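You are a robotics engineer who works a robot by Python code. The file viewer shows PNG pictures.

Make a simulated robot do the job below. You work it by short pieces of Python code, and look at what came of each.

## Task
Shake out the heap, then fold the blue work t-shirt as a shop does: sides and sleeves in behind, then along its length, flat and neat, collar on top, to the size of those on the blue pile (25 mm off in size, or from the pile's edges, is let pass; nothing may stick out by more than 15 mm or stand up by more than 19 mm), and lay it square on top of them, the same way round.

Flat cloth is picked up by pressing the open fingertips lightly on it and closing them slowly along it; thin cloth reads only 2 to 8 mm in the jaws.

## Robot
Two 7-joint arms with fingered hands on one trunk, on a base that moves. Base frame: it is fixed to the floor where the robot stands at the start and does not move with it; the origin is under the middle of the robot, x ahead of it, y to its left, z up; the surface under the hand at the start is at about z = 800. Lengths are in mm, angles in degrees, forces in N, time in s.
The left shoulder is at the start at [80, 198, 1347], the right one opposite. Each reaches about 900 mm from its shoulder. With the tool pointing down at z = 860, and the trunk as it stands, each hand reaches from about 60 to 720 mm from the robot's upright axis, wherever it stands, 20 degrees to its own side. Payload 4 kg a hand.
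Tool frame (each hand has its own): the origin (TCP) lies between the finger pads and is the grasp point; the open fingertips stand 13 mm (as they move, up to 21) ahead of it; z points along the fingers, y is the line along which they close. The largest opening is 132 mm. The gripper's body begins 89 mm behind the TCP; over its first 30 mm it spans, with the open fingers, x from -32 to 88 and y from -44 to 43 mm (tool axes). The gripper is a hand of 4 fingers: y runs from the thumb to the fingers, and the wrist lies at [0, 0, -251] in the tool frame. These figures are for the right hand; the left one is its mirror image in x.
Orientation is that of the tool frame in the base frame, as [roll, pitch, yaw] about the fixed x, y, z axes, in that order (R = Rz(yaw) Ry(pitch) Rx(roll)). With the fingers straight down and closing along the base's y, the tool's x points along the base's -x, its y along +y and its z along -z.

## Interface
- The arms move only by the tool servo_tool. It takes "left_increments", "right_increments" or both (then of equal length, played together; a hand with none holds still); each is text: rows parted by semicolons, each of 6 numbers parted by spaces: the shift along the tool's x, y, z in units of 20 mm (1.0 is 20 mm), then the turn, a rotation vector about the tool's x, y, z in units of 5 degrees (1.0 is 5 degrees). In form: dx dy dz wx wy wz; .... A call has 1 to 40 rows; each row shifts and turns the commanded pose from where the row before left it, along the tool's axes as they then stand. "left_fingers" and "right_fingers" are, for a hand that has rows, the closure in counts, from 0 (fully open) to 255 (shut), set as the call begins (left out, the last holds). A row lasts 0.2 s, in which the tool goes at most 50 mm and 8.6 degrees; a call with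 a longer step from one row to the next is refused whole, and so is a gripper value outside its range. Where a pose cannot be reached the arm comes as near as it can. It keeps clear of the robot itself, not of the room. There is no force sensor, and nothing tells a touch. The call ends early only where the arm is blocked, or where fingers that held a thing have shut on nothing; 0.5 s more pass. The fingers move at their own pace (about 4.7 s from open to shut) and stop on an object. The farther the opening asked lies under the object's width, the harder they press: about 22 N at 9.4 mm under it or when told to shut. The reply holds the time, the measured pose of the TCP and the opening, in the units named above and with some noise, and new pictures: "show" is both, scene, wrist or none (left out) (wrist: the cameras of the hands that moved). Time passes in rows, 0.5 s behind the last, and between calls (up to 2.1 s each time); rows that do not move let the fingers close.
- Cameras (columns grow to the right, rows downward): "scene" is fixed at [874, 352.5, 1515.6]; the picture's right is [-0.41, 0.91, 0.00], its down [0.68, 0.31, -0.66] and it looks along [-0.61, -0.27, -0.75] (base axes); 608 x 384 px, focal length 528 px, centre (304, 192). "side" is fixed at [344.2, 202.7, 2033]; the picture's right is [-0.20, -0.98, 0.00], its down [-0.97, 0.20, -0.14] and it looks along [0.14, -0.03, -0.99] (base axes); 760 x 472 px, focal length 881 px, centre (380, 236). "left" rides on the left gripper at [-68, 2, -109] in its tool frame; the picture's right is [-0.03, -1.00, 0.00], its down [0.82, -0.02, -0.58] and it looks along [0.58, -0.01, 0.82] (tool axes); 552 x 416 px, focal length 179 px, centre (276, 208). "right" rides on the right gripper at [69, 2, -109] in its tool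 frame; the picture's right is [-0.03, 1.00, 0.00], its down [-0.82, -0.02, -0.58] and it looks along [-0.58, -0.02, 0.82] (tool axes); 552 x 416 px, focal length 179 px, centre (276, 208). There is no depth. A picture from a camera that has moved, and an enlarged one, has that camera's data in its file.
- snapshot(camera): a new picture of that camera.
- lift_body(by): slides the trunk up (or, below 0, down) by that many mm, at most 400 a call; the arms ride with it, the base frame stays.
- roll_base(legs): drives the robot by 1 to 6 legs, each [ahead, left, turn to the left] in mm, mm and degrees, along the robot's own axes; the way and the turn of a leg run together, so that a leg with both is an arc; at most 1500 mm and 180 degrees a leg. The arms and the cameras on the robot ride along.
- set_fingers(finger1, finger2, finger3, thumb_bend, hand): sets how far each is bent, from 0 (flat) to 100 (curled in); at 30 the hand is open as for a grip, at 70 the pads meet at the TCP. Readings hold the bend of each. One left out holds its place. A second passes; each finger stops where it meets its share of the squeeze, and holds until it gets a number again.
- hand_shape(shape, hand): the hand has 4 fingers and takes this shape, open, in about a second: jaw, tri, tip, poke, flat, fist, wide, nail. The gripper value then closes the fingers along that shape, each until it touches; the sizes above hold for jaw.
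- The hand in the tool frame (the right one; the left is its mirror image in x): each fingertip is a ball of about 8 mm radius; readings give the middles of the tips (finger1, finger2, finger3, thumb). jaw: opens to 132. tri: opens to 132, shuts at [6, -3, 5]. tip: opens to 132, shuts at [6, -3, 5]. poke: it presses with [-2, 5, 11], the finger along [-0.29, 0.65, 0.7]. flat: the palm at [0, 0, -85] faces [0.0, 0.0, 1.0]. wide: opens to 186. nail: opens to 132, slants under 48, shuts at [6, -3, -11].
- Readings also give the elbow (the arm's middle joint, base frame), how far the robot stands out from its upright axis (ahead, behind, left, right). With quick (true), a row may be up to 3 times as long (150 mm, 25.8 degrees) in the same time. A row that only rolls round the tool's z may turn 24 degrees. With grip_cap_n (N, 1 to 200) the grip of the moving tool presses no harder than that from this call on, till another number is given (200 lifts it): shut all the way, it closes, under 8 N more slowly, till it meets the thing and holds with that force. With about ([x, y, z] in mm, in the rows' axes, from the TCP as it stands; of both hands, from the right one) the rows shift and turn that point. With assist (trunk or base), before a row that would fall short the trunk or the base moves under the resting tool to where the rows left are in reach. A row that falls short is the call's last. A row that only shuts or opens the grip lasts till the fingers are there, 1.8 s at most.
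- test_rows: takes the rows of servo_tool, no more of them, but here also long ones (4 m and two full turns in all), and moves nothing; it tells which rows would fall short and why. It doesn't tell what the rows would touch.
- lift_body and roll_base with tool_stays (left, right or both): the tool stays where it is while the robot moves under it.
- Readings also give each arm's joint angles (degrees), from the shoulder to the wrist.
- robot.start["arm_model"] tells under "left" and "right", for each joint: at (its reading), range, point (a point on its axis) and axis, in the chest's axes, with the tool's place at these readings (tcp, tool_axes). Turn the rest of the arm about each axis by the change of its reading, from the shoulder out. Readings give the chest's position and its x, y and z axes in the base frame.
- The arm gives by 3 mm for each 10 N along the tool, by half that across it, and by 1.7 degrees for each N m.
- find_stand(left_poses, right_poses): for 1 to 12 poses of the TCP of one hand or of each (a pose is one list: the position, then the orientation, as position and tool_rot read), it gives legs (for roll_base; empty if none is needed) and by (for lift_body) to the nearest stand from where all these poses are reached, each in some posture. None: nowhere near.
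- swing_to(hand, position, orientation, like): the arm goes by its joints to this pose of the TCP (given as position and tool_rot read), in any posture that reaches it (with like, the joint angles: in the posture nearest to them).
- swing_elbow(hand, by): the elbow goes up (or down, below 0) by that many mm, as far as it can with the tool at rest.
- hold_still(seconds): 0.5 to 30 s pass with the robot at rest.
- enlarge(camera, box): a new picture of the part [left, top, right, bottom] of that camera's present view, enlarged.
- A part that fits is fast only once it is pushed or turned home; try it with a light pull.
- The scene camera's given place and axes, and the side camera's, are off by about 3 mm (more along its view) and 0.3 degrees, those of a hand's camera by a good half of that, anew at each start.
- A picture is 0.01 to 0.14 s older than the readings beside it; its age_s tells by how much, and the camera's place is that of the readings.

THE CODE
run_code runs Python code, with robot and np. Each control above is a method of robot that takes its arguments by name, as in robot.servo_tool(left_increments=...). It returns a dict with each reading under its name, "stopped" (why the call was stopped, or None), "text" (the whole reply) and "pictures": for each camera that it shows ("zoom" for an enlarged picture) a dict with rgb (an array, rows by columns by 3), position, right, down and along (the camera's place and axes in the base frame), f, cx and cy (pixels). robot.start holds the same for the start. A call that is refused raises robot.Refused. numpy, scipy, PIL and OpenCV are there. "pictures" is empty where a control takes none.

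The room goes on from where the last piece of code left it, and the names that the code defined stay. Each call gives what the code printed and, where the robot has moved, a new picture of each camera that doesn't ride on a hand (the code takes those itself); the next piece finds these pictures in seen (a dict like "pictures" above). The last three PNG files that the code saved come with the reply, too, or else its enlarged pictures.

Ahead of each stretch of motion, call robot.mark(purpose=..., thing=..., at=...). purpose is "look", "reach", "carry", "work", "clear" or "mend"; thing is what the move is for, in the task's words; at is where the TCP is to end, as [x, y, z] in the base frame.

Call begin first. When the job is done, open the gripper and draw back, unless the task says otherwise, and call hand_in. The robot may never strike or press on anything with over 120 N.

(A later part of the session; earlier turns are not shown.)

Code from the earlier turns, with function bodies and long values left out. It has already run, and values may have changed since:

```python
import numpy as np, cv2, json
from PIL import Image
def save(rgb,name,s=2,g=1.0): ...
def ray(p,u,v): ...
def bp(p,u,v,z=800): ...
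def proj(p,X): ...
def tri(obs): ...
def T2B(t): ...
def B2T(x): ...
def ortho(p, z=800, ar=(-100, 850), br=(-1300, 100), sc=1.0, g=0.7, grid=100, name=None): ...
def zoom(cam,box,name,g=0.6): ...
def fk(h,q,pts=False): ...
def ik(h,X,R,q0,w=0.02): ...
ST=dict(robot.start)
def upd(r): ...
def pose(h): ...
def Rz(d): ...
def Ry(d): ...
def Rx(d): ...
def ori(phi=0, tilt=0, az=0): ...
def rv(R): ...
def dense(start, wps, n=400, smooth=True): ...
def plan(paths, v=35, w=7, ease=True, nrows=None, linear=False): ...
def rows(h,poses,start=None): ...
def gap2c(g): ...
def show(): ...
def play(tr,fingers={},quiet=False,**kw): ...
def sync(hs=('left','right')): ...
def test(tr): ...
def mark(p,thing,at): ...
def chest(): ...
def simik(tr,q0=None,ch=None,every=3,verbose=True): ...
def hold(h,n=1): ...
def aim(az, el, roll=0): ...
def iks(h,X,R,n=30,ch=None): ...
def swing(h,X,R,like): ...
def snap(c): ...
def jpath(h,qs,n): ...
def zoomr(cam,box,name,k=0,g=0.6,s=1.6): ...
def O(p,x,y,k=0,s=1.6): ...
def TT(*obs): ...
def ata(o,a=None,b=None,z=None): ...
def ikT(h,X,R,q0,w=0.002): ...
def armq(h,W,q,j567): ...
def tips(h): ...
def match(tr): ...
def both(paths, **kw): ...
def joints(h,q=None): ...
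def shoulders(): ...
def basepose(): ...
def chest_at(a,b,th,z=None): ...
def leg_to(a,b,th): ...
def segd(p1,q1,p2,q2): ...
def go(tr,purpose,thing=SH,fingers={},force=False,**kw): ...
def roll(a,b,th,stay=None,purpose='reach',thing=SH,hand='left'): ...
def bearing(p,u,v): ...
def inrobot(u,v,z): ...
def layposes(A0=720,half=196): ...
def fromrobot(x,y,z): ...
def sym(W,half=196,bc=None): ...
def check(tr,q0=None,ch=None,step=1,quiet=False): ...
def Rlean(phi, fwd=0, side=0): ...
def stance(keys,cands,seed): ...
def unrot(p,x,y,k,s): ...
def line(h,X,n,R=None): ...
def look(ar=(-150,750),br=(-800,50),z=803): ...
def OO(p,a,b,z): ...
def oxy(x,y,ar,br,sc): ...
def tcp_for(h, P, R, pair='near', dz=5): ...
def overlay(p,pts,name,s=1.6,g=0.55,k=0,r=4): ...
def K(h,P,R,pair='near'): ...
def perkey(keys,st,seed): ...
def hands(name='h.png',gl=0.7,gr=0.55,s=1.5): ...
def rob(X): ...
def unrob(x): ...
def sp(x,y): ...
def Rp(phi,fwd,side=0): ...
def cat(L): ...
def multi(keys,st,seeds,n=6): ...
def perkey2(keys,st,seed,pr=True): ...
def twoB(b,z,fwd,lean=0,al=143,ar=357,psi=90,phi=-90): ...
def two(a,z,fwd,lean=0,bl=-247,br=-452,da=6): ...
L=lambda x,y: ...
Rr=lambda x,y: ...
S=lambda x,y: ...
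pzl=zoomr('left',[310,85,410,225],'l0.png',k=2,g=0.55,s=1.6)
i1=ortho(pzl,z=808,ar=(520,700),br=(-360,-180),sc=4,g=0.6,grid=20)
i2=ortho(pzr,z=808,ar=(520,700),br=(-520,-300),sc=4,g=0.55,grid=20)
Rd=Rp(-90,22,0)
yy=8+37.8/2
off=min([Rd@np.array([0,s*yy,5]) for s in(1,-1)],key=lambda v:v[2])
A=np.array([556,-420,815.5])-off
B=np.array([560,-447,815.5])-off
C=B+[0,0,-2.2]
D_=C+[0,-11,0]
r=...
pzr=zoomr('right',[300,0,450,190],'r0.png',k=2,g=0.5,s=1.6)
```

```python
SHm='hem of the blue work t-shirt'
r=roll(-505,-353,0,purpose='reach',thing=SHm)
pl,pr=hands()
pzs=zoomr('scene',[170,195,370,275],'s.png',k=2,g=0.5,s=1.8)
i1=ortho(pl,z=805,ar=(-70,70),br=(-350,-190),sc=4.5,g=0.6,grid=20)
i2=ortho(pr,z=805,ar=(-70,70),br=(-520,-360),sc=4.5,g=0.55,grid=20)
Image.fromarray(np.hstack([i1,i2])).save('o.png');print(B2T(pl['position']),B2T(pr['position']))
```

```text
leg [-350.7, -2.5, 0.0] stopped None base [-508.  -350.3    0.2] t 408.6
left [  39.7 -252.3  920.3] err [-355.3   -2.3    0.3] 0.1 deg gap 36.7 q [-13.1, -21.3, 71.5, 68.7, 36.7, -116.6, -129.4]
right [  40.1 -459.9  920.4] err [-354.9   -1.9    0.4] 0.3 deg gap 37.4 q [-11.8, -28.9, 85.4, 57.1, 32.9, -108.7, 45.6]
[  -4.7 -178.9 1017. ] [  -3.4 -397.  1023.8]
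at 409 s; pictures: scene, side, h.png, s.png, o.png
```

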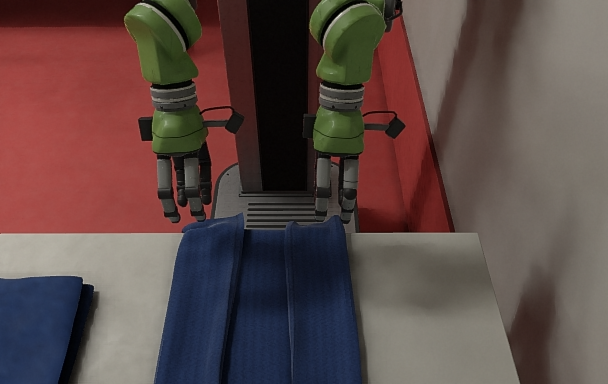

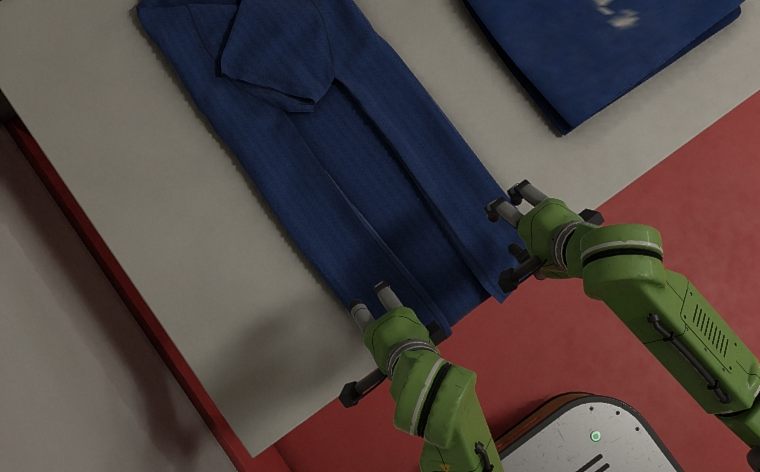

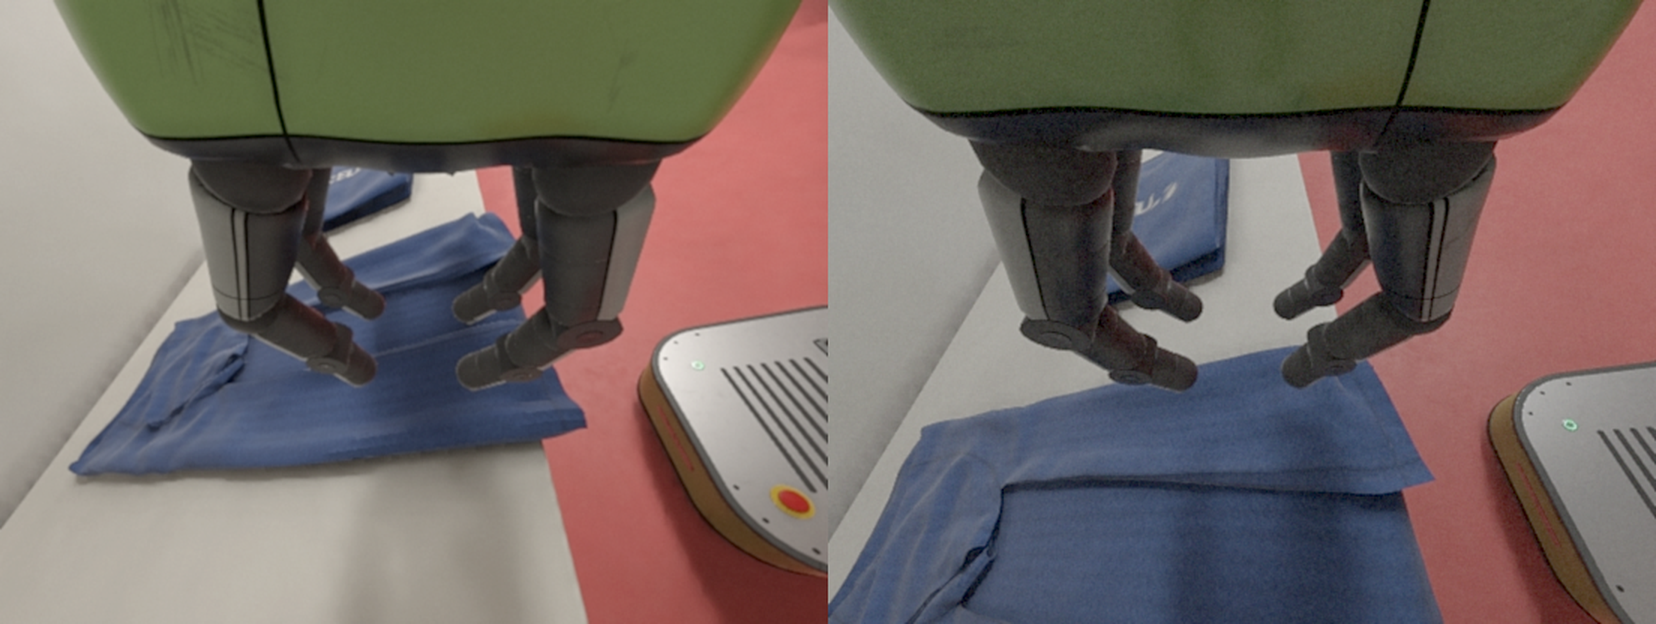

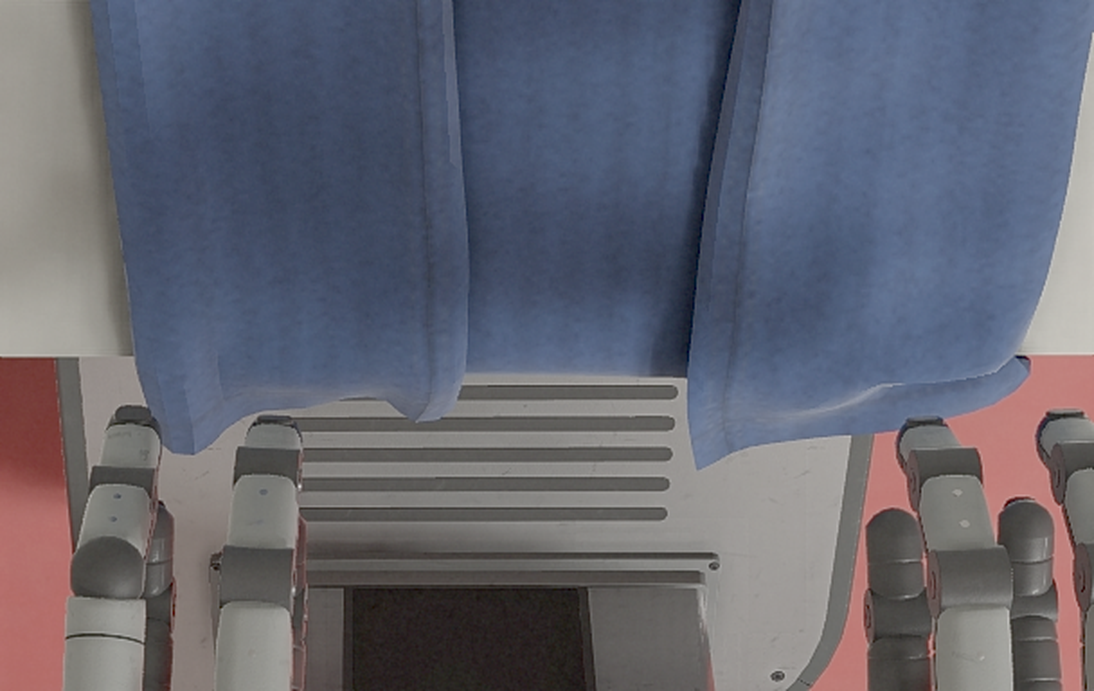

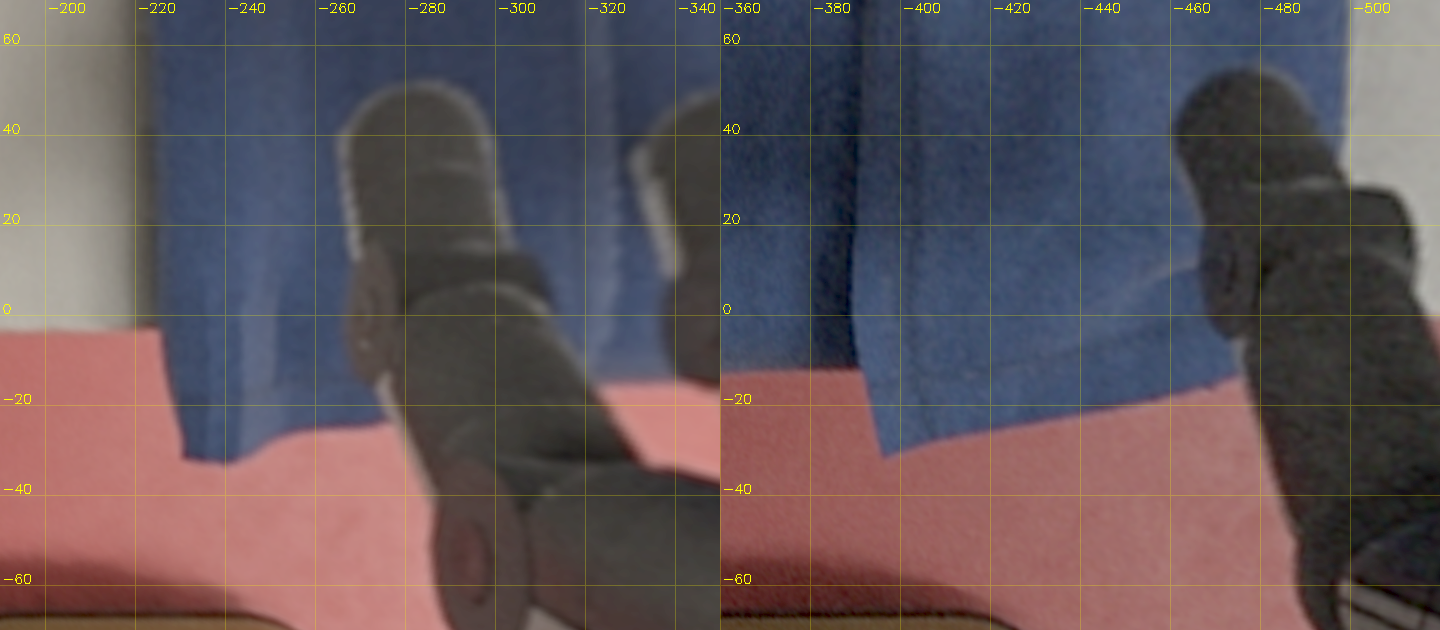

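```python
def two(a,z,fwd,lean=0,bl=-254,br=-460,da=0):
    return {'left':(np.array([a+da,bl,z],float),Rp(90,fwd,-lean)),'right':(np.array([a,br,z],float),Rp(-90,fwd,lean))}
s0={h:ST[h+'_joint angles'] for h in('left','right')}
for ab in(-508,-560,-600):
    for fwd in (50,65):
        d=ab+508
        print(fwd,end=' ');perkey2(cat([two(40+d,920,24,3),two(-30,860,fwd-10),two(-50,805,fwd),two(-15,800,fwd)]),(ab,-350,0,1277),s0)
```

```text
50 (-508, -350, 0, 1277) 205/0/225/42/-28 205/0/237/39/-53 206/0/247/46/-54 205/0/239/41/-48 [ -25.  -40.   43.   89.  -10.  -56. -131.] [-22. -48.  56.  81. -11. -51.  46.]
65 (-508, -350, 0, 1277) 205/0/225/42/-28 206/0/245/44/-56 206/0/263/70/-49 205/0/246/62/-44 [ -29.  -38.   32.   90.  -42.  -39. -109.] [-25. -44.  41.  85. -44. -34.  69.]
50 (-560, -350, 0, 1277) 205/0/225/42/-28 205/0/234/35/-43 206/0/238/38/-46 205/0/235/35/-39 [ -20.  -32.   44.   81.   -7.  -55. -137.] [-18. -39.  58.  71.  -7. -50.  40.]
65 (-560, -350, 0, 1277) 205/0/225/42/-28 206/0/237/37/-47 206/0/241/57/-42 205/0/238/52/-36 [ -23.  -31.   33.   83.  -36.  -35. -120.] [-20. -37.  43.  76. -37. -31.  58.]
50 (-600, -350, 0, 1277) 205/0/225/42/-28 205/0/229/32/-34 206/0/235/34/-38 205/0/230/31/-30 [ -18.  -24.   44.   74.   -5.  -54. -140.] [-16. -31.  57.  64.  -5. -49.  36.]
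65 (-600, -350, 0, 1277) 205/0/225/42/-28 206/0/234/33/-39 206/0/238/50/-36 205/0/233/46/-29 [ -20.  -24.   33.   77.  -32.  -33. -125.] [-17. -30.  43.  70. -33. -29.  52.]
at 409 s; pictures: none, as the robot has not moved
```

```python
ps=snap('side');pc=snap('scene')
ortho(ps,803,(-120,660),(-1050,-100),1.3,name='o.png')
save(pc['rgb'],'s.png',2,0.7)
pl,pr=hands()
print(basepose());show();print(tips('left'),tips('right'))
```

```text
[-508.  -350.3    0.2]
left [  39.7 -252.3  920.3] err [0. 0. 0.] 0.0 deg gap 36.7 q [-13.1, -21.3, 71.5, 68.7, 36.7, -116.6, -129.4]
right [  40.1 -459.9  920.4] err [0. 0. 0.] 0.0 deg gap 37.4 q [-11.8, -28.9, 85.4, 57.1, 32.9, -108.7, 45.6]
[[  19.  -233.8  904.7]
 [  18.6 -270.1  905.1]
 [  65.  -270.8  927.3]
 [  66.2 -234.7  926.1]] [[  66.1 -442.1  928. ]
 [  66.6 -478.   926.1]
 [  18.8 -477.5  904.5]
 [  18.7 -442.5  906.3]]
at 409 s; pictures: o.png, s.png, h.png
```

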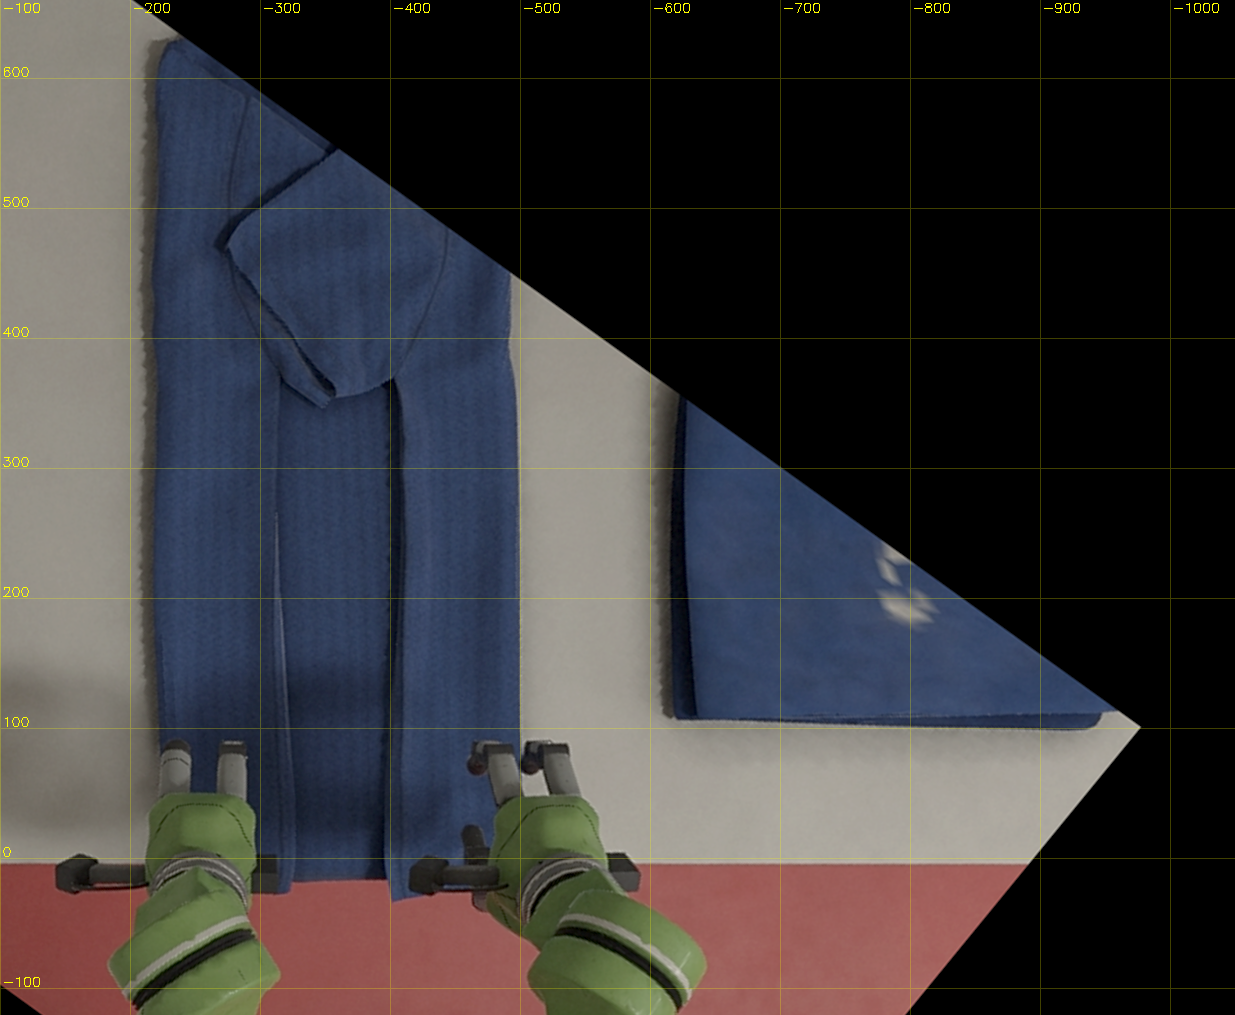

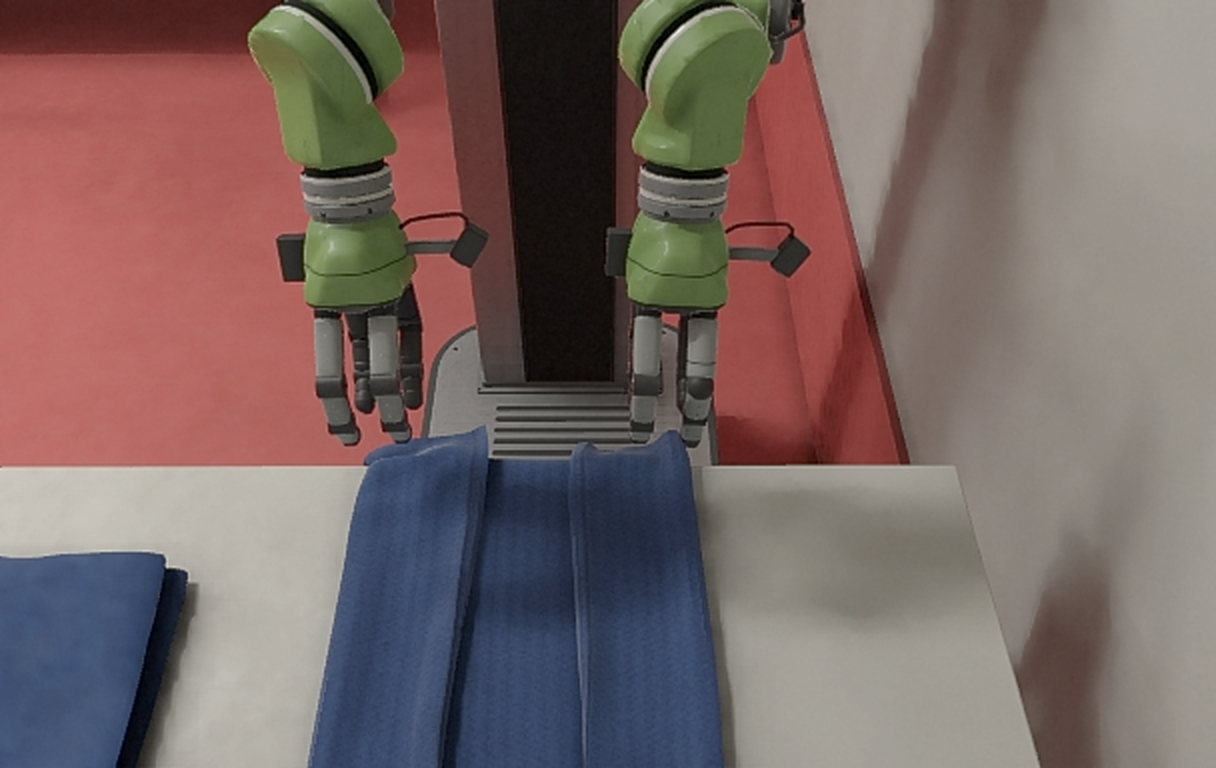

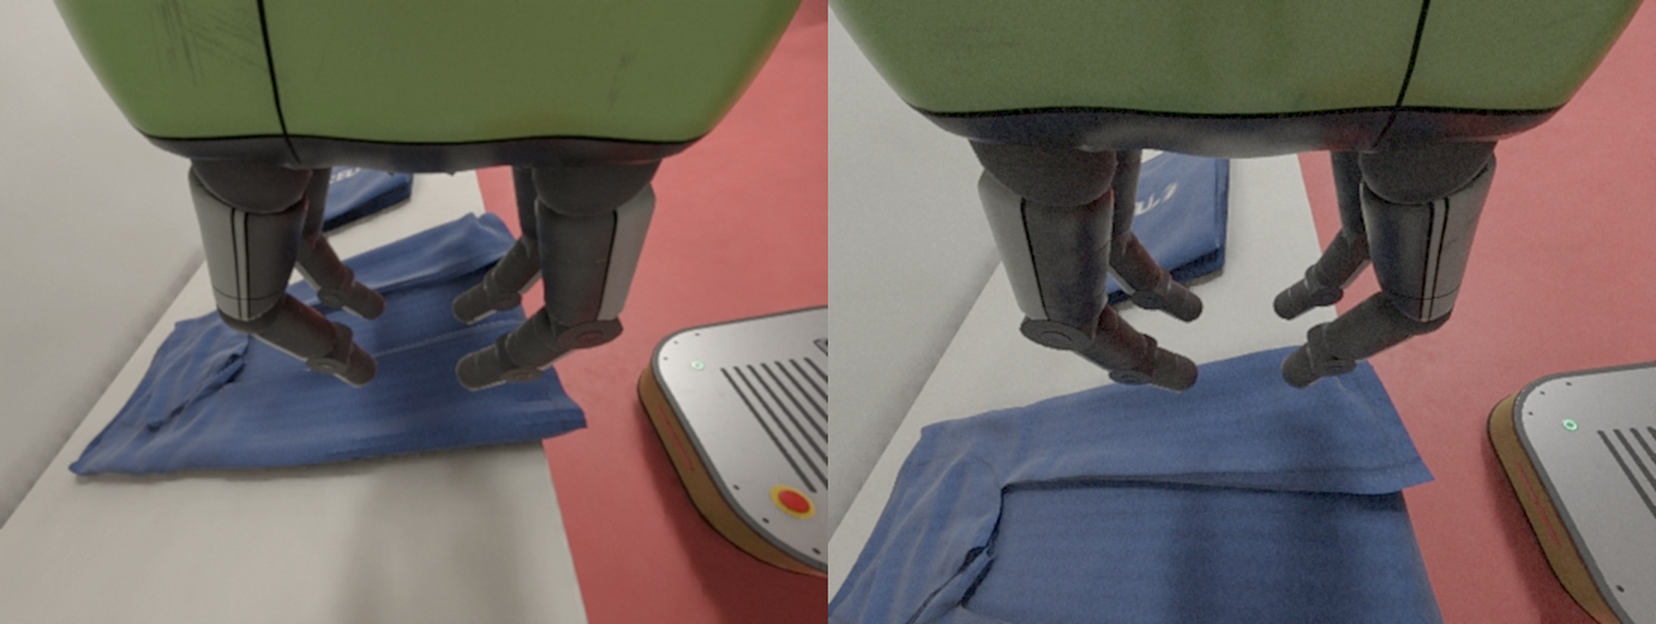

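```python
q0={h:np.array(ST[h+'_joint angles']) for h in('left','right')}
keys=cat([two(-40,920,24,3),two(-62,860,45,1),two(-62,806,62,0),two(-12,806,62,0),two(30,860,55),two(120,960,42),two(215,1030,28)])
for a in(-575,-590,-605):
    perkey2(keys,(a,-352,0,1277),q0)
```

```text
(-575, -352, 0, 1277) 205/0/225/42/-32 205/0/238/34/-49 206/0/240/50/-43 205/0/236/42/-35 205/0/231/30/-30 206/0/244/29/-2 206/0/325/31/49 [ -10.   51.   31.   27.   26.  -98. -141.] [ -9.  50.  37.  21.  25. -96.  37.]
(-590, -352, 0, 1277) 206/0/225/42/-28 205/0/235/33/-45 206/0/239/47/-41 205/0/234/40/-32 205/0/230/29/-27 206/0/249/28/1 206/0/335/29/56 [  -9.   57.   25.   24.   24.  -94. -143.] [ -8.  56.  29.  19.  23. -92.  36.]
(-605, -352, 0, 1277) 206/0/226/41/-23 205/0/233/32/-42 206/0/238/45/-38 205/0/233/39/-29 205/0/230/28/-23 206/0/255/28/6 206/0/344/27/65 [  -9.   66.   15.   21.   22.  -89. -144.] [ -8.  65.  19.  17.  22. -88.  34.]
at 409 s; pictures: none, as the robot has not moved
```

```python
r=roll(-585,-352,0,purpose='reach',thing=SHm)
if not r['stopped']:
    tr=plan(cat([two(-62,862,46,1),two(-64,812,62,0)]),v=25,w=6)
    r=go(tr,'reach',SHm,fingers={'left':gap2c(46),'right':gap2c(46)})
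    pl,pr=hands();print(tips('left'),tips('right'))
```

```text
leg [-77.0, -1.6, -0.2] stopped None base [-585.7 -354.1    0.2] t 410.2
left [ -38.7 -255.3  920.9] err [-78.5  -3.    0.6] 0.2 deg gap 36.7 q [-13.1, -21.2, 71.5, 68.6, 36.7, -116.6, -129.4]
right [ -38.9 -462.9  921.1] err [-79.   -3.    0.7] 0.1 deg gap 37.4 q [-11.8, -28.8, 85.4, 57.0, 32.9, -108.7, 45.5]
left end q [ -23.  -36.   36.   90.  -26.  -41. -127.] {'err': 0, 'j2': -38, 'marg': 33, 'wb': -119, 'zmin': 10000, 'body': 227}
right end q [-23. -43.  48.  81. -29. -38.  55.] {'err': 0, 'j2': -47, 'marg': 58, 'wb': -460, 'zmin': 10000, 'body': 226}
arms apart 206 OK
t 412.4 rows 9
left [ -62.4 -254.4  811.8] err [ 1.6 -0.4 -0.2] 0.2 deg gap 46.1 q [-23.8, -36.0, 35.9, 90.2, -25.9, -42.1, -126.3]
right [ -62.7 -459.5  811.8] err [ 1.3  0.5 -0.2] 0.3 deg gap 46.8 q [-22.7, -43.2, 48.6, 81.2, -29.0, -38.2, 55.3]
[[ -72.8 -236.7  781.4]
 [ -71.6 -272.3  781.3]
 [ -43.1 -272.2  836.7]
 [ -44.2 -235.5  836.4]] [[ -44.1 -441.6  837.1]
 [ -43.9 -477.   836.7]
 [ -72.2 -477.9  782.7]
 [ -72.9 -441.7  782. ]]
at 412 s; pictures: scene, side, h.png
```

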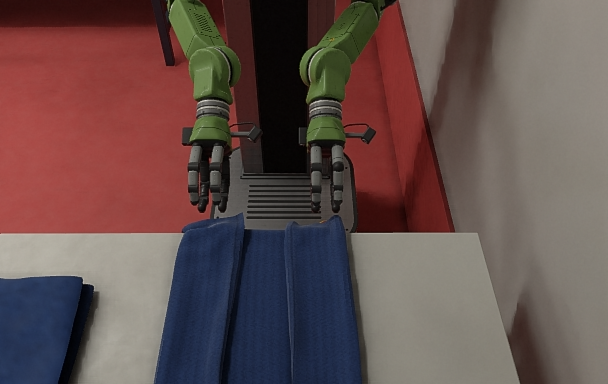

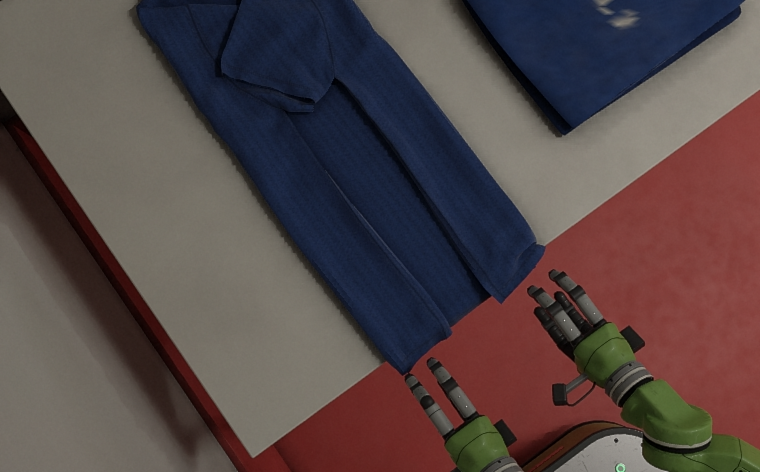

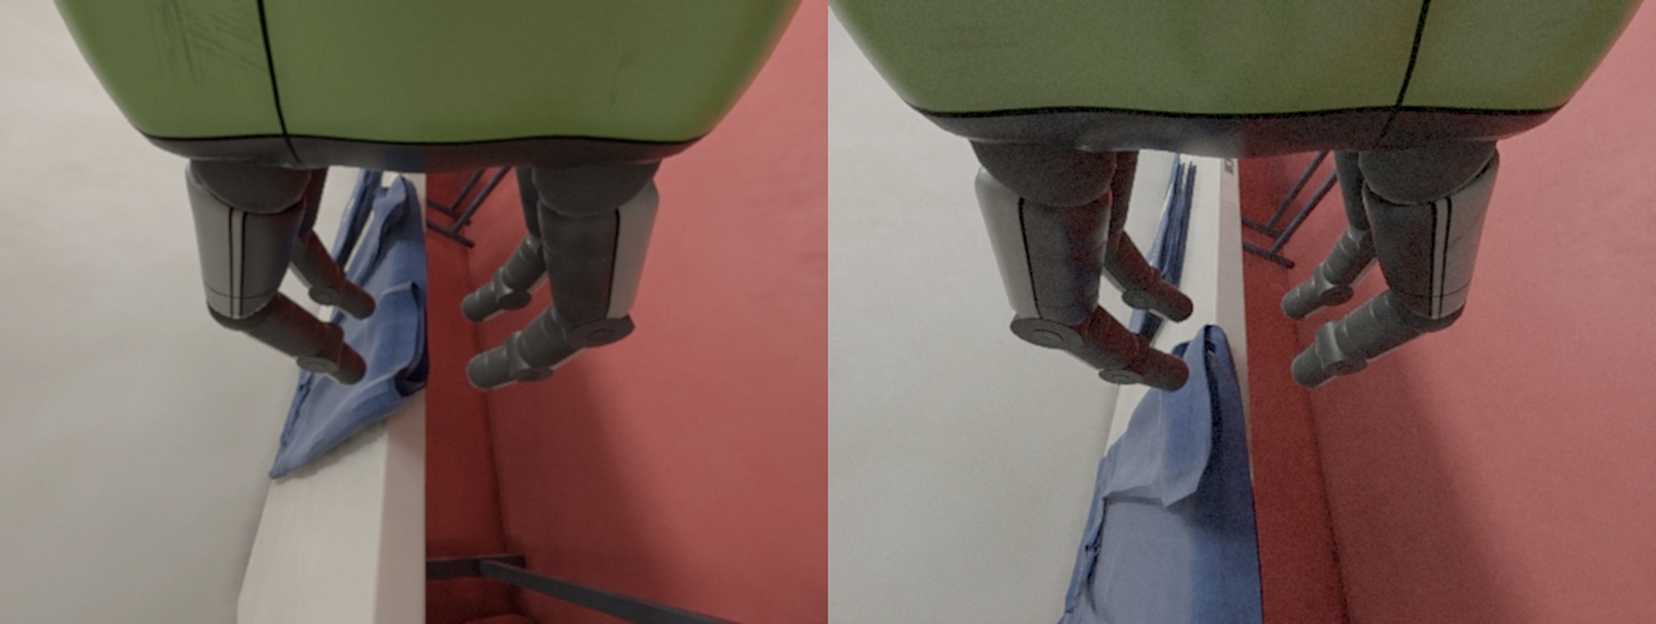

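```python
zl=robot.enlarge(camera='left',box=[226,120,346,300])['pictures']['zoom']
zr=robot.enlarge(camera='right',box=[226,30,346,230])['pictures']['zoom']
a=np.rot90(np.clip(255*(zl['rgb']/255.)**0.55,0,255).astype(np.uint8),1);b=np.rot90(np.clip(255*(zr['rgb']/255.)**0.5,0,255).astype(np.uint8),1)
print(a.shape,b.shape)
save(a,'zl.png',1.6);save(b,'zr.png',1.6)
zs=robot.enlarge(camera='side',box=[370,220,570,400])['pictures']['zoom']
ortho(zs,803,(-70,60),(-530,-190),4,0.55,grid=20,name='o.png')
```

```text
(552, 416, 3) (552, 416, 3)
at 412 s; pictures: zl.png, zr.png, o.png
```

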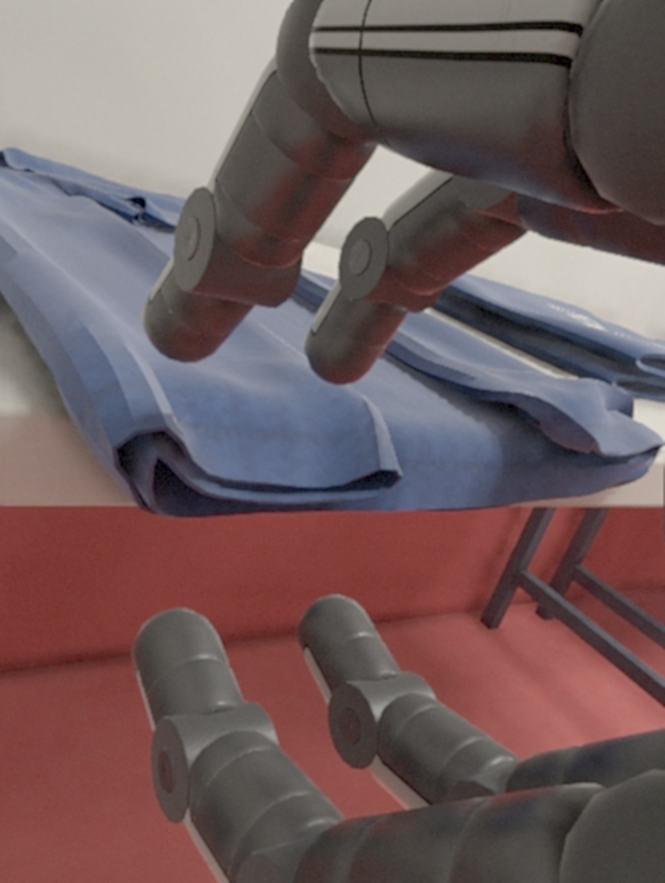

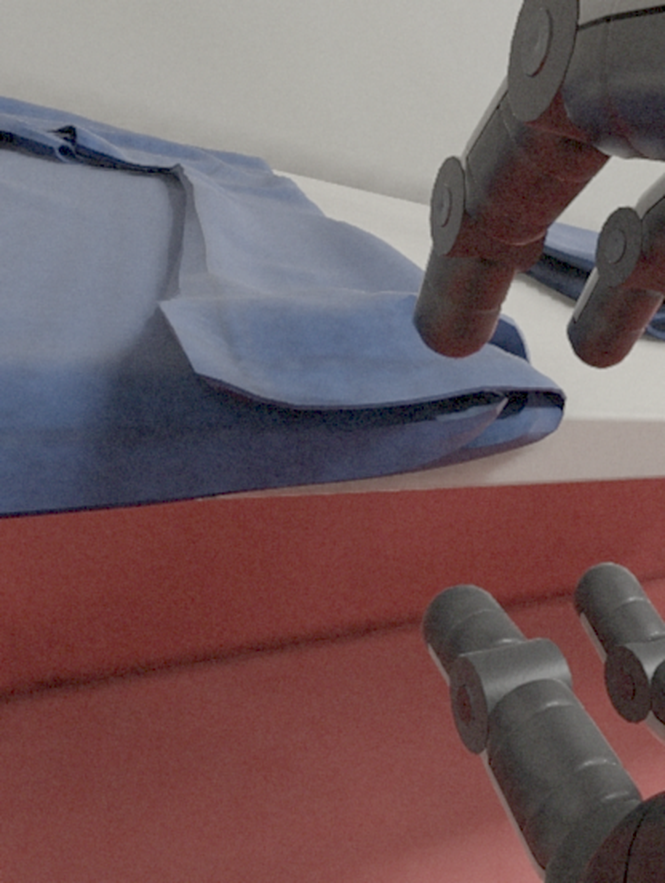

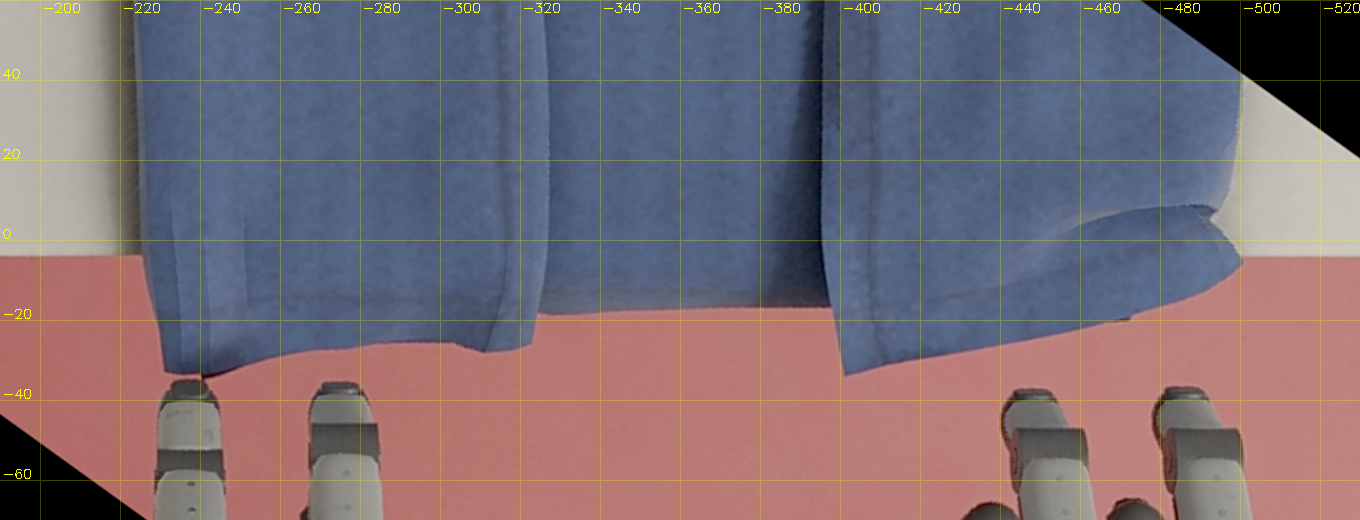

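```python
# table top edge & underside as seen in the enlarged hand pictures
print('L top edge',[ata(O(zl,x,y,1),z=800).round(1) for x,y in[(10,416),(50,415)]])
print('R top edge',[ata(O(zr,x,y,1),z=800).round(1) for x,y in[(580,419),(650,419)]])
print('L underside',[ata(O(zl,x,y,1),a=-3).round(1) for x,y in[(10,505),(100,505),(640,506)]])
print('R underside',[ata(O(zr,x,y,1),a=-3).round(1) for x,y in[(300,493),(500,484),(650,479)]])
print('L hem low',[ata(O(zl,x,y,1),a=-20).round(1) for x,y in[(150,512),(200,517),(300,513),(400,510),(500,507),(580,492)]])
print('R hem low',[ata(O(zr,x,y,1),a=-17).round(1) for x,y in[(10,516),(150,503),(300,487),(400,474),(480,452),(550,432)]])
pc=robot.enlarge(camera='scene',box=[150,190,400,290])['pictures']['zoom']
ortho(pc,800,(-70,60),(-560,-160),3,0.55,grid=20,name='o.png')
```

```text
L top edge [array([ -11.3, -214. ,  800. ]), array([  -9. , -222.8,  800. ])]
R top edge [array([  -1.6, -505.3,  800. ]), array([   0.4, -538.2,  800. ])]
L underside [array([  -3. , -218. ,  772.4]), array([  -3. , -240.3,  772.4]), array([  -3. , -509.4,  772.2])]
R underside [array([  -3. , -419.6,  776.6]), array([  -3. , -479.5,  776.7]), array([  -3. , -544.7,  776. ])]
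L hem low [array([ -20. , -247.2,  780.2]), array([ -20. , -261.2,  778.6]), array([ -20. , -292.6,  779.6]), array([ -20. , -331.2,  780.5]), array([ -20. , -379.6,  781.6]), array([ -20. , -424.1,  788.5])]
R hem low [array([ -17. , -365. ,  782.3]), array([ -17. , -387.3,  783.8]), array([ -17. , -416.9,  786.4]), array([ -17. , -441.1,  789.2]), array([ -17. , -462.9,  795.5]), array([ -17. , -484.4,  802. ])]
at 412 s; pictures: o.png
```

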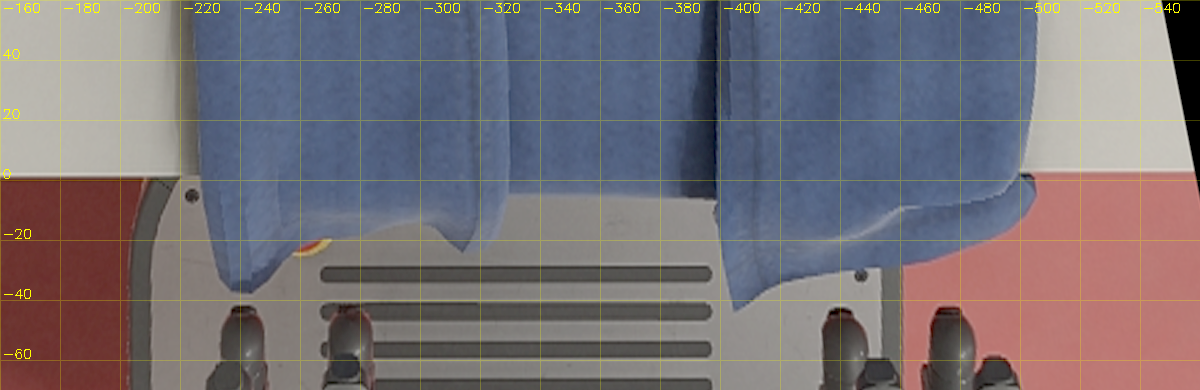

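```python
BL,BR=-260,-453
tr=plan(cat([two(-52,803,62,0,BL+2,BR-2),two(-30,801,62,0,BL,BR),two(0,801,62,0,BL,BR)]),v=12,w=6)
r=go(tr,'reach',SHm,fingers={'left':gap2c(60),'right':gap2c(60)})
print(tips('left'),tips('right'))
def hz(bl=[206,100,346,280],br=[206,100,346,280],k=1):
    zl=robot.enlarge(camera='left',box=bl)['pictures']['zoom'];zr=robot.enlarge(camera='right',box=br)['pictures']['zoom']
    a=np.rot90(np.clip(255*(zl['rgb']/255.)**0.55,0,255).astype(np.uint8),k);b=np.rot90(np.clip(255*(zr['rgb']/255.)**0.5,0,255).astype(np.uint8),k)
    save(np.hstack([a,b]),'hz.png',1.6);return zl,zr
zl,zr=hz([186,110,366,270],[186,110,366,270])
```

```text
left end q [ -20.  -24.   34.   78.  -23.  -38. -132.] {'err': 0, 'j2': -35, 'marg': 40, 'wb': -119, 'zmin': 10000, 'body': 234}
right end q [-19. -30.  47.  69. -26. -35.  50.] {'err': 0, 'j2': -42, 'marg': 84, 'wb': -453, 'zmin': 10000, 'body': 236}
arms apart 193 OK
t 414.5 rows 8
left [   1.3 -260.2  800.3] err [ 1.3 -0.2 -0.7] 0.3 deg gap 59.8 q [-20.0, -24.1, 35.0, 78.5, -22.9, -39.0, -131.9]
right [   1.5 -452.6  800.7] err [ 1.5  0.4 -0.3] 0.3 deg gap 59.8 q [-19.2, -30.1, 47.1, 69.4, -25.7, -35.6, 49.6]
[[ -12.6 -242.1  764. ]
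 [ -11.2 -277.8  764.2]
 [  23.9 -278.4  831.5]
 [  23.7 -242.1  831.5]] [[  23.2 -434.4  830.7]
 [  24.1 -471.   832.1]
 [ -11.8 -470.2  765.8]
 [ -11.5 -434.5  765.5]]
at 415 s; pictures: scene, side, hz.png
```

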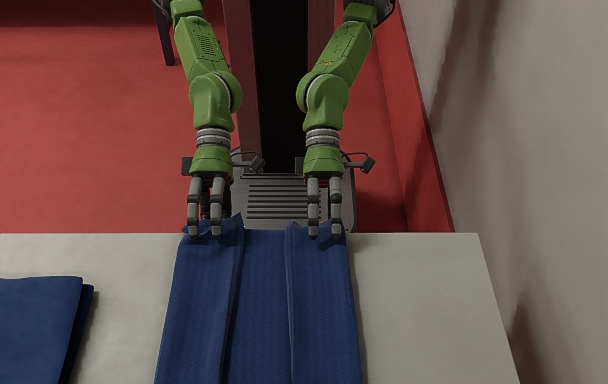

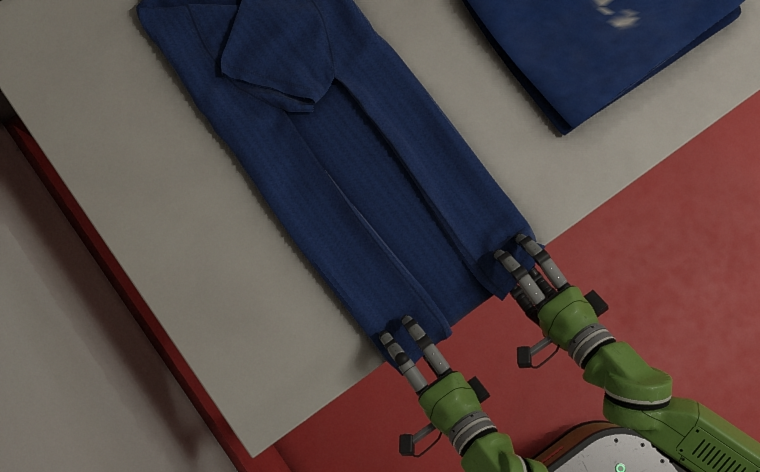

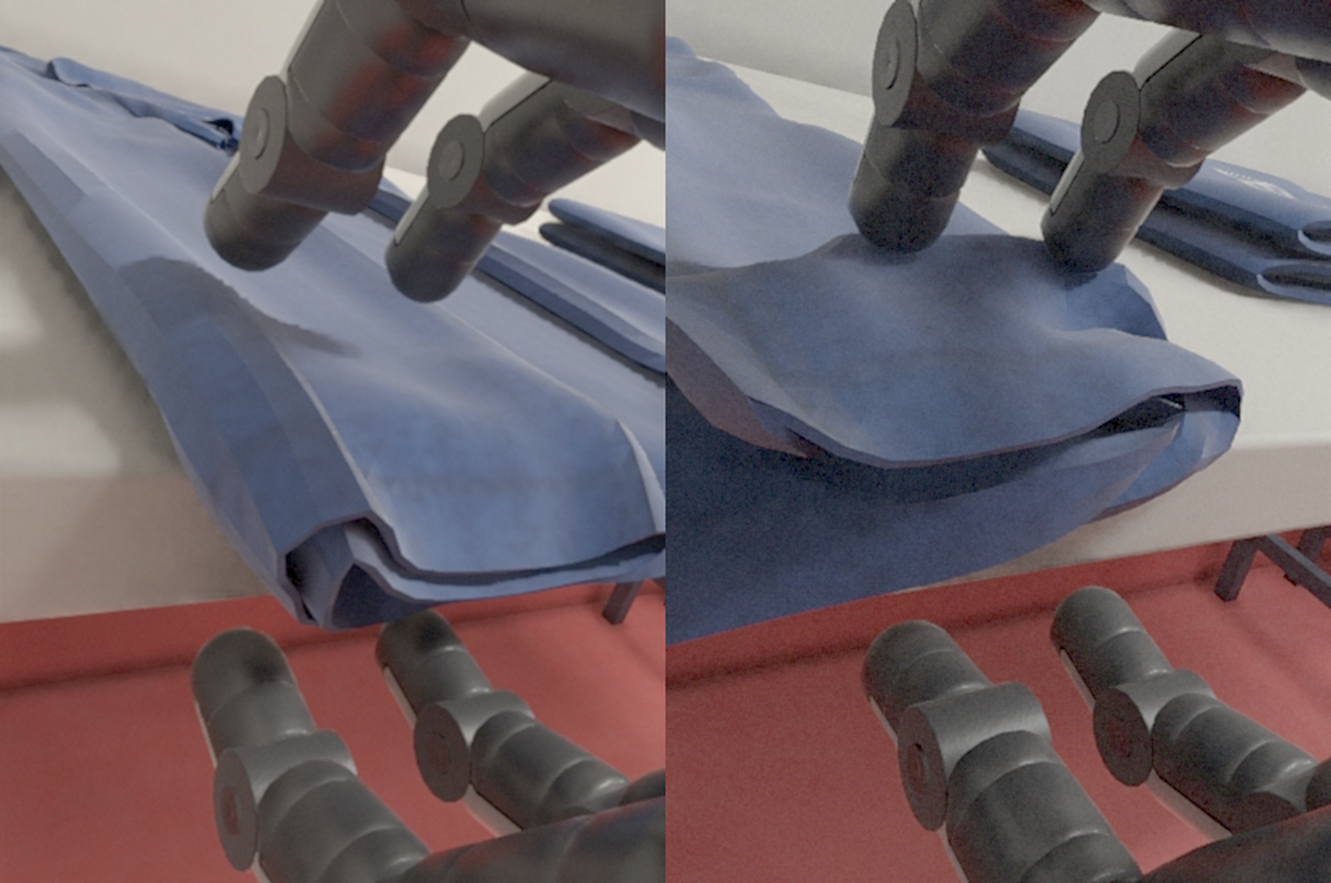

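```python
zs=robot.enlarge(camera='side',box=[370,200,570,380])['pictures']['zoom']
ortho(zs,803,(-60,90),(-530,-190),4,0.55,grid=20,name='o.png')
pc=robot.enlarge(camera='scene',box=[160,190,370,290])['pictures']['zoom']
save(pc['rgb'],'s.png',2.2,0.55)
print('R hem low',[ata(O(zr,x-666,y,1),a=-17).round(1) for x,y in[(670,640),(800,610),(900,590),(1000,560),(1100,520),(1200,470)]])
print('R top edge',[ata(O(zr,x-666,y,1),z=800).round(1) for x,y in[(1250,450),(1325,443)]])
print('L top edge',[ata(O(zl,x,y,1),z=800).round(1) for x,y in[(10,478),(180,468)]])
print('L hem low',[ata(O(zl,x,y,1),a=-22).round(1) for x,y in[(300,620),(335,630),(430,607),(550,592)]])
```

```text
R hem low [array([ -17. , -395.2,  787. ]), array([ -17. , -409.9,  788.5]), array([ -17. , -423.2,  789.2]), array([ -17. , -438.3,  792. ]), array([ -17. , -455.1,  797.2]), array([ -17. , -473.6,  805.2])]
R top edge [array([  -2.8, -503.1,  800. ]), array([  -1.5, -529.7,  800. ])]
L top edge [array([  -8.8, -205.2,  800. ]), array([  -6.2, -226.6,  800. ])]
L hem low [array([ -22. , -242.5,  783.8]), array([ -22. , -249.2,  780.9]), array([ -22. , -266.3,  783. ]), array([ -22. , -294.2,  782.9])]
at 415 s; pictures: o.png, s.png
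```

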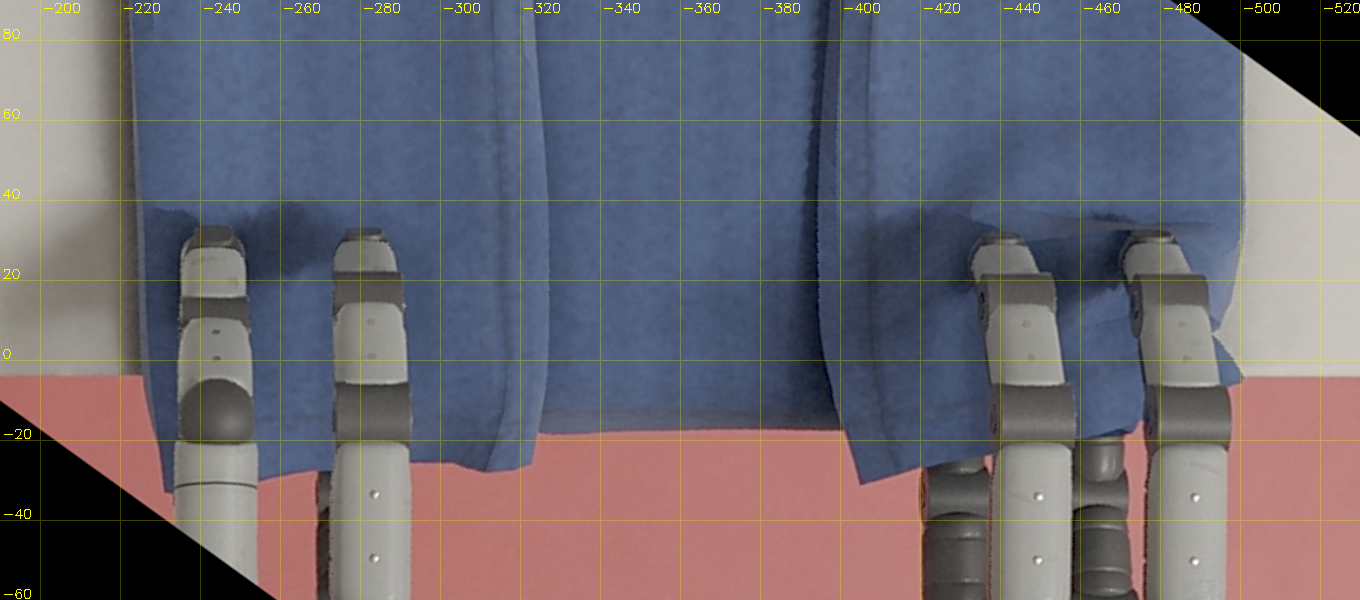

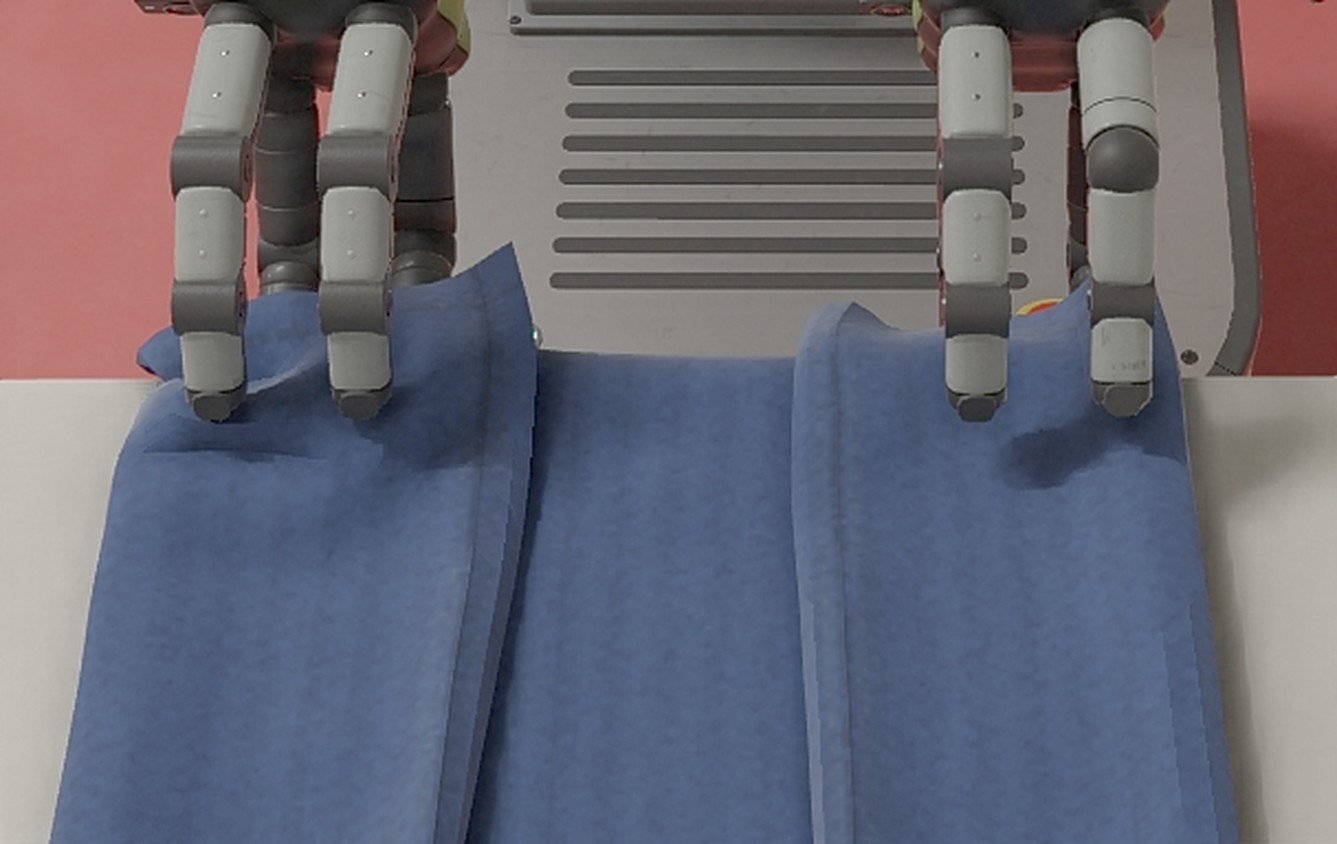

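```python
K2=two(-12.5,808.5,62,0,BL,BR)
tr={h:line(h,K2[h][0],10,K2[h][1])+[K2[h]]*3 for h in K2}
r=go(tr,'reach',SHm,fingers={'left':255,'right':255})
print(tips('left'),tips('right'))
zl,zr=hz([186,110,366,270],[186,110,366,270])
zs=robot.enlarge(camera='side',box=[370,200,570,380])['pictures']['zoom']
ortho(zs,803,(-60,90),(-530,-190),4,0.55,grid=20,name='o.png')
```

```text
left end q [ -21.  -27.   36.   81.  -23.  -40. -131.] {'err': 0, 'j2': -27, 'marg': 40, 'wb': -131, 'zmin': 10000, 'body': 235}
right end q [-20. -33.  48.  72. -26. -37.  50.] {'err': 0, 'j2': -33, 'marg': 87, 'wb': -453, 'zmin': 10000, 'body': 237}
arms apart 193 OK
t 417.7 rows 13
left [ -10.8 -260.7  813.9] err [ 1.7 -0.7  5.4] 0.5 deg gap 3.2 q [-20.8, -27.1, 36.3, 81.8, -22.9, -40.3, -131.2]
right [ -13.1 -453.2  809.1] err [-0.6 -0.2  0.6] 0.4 deg gap 0.0 q [-20.0, -33.4, 48.3, 72.5, -25.3, -37.1, 50.3]
[[ -15.8 -242.6  796.8]
 [ -15.7 -278.7  798.3]
 [  -7.1 -279.   812.7]
 [  -7.6 -242.7  813. ]] [[  -1.6 -434.9  815.9]
 [  -2.7 -471.3  812.9]
 [ -11.  -472.1  797.4]
 [ -11.  -435.   801.3]]
at 418 s; pictures: scene, side, hz.png, o.png
```

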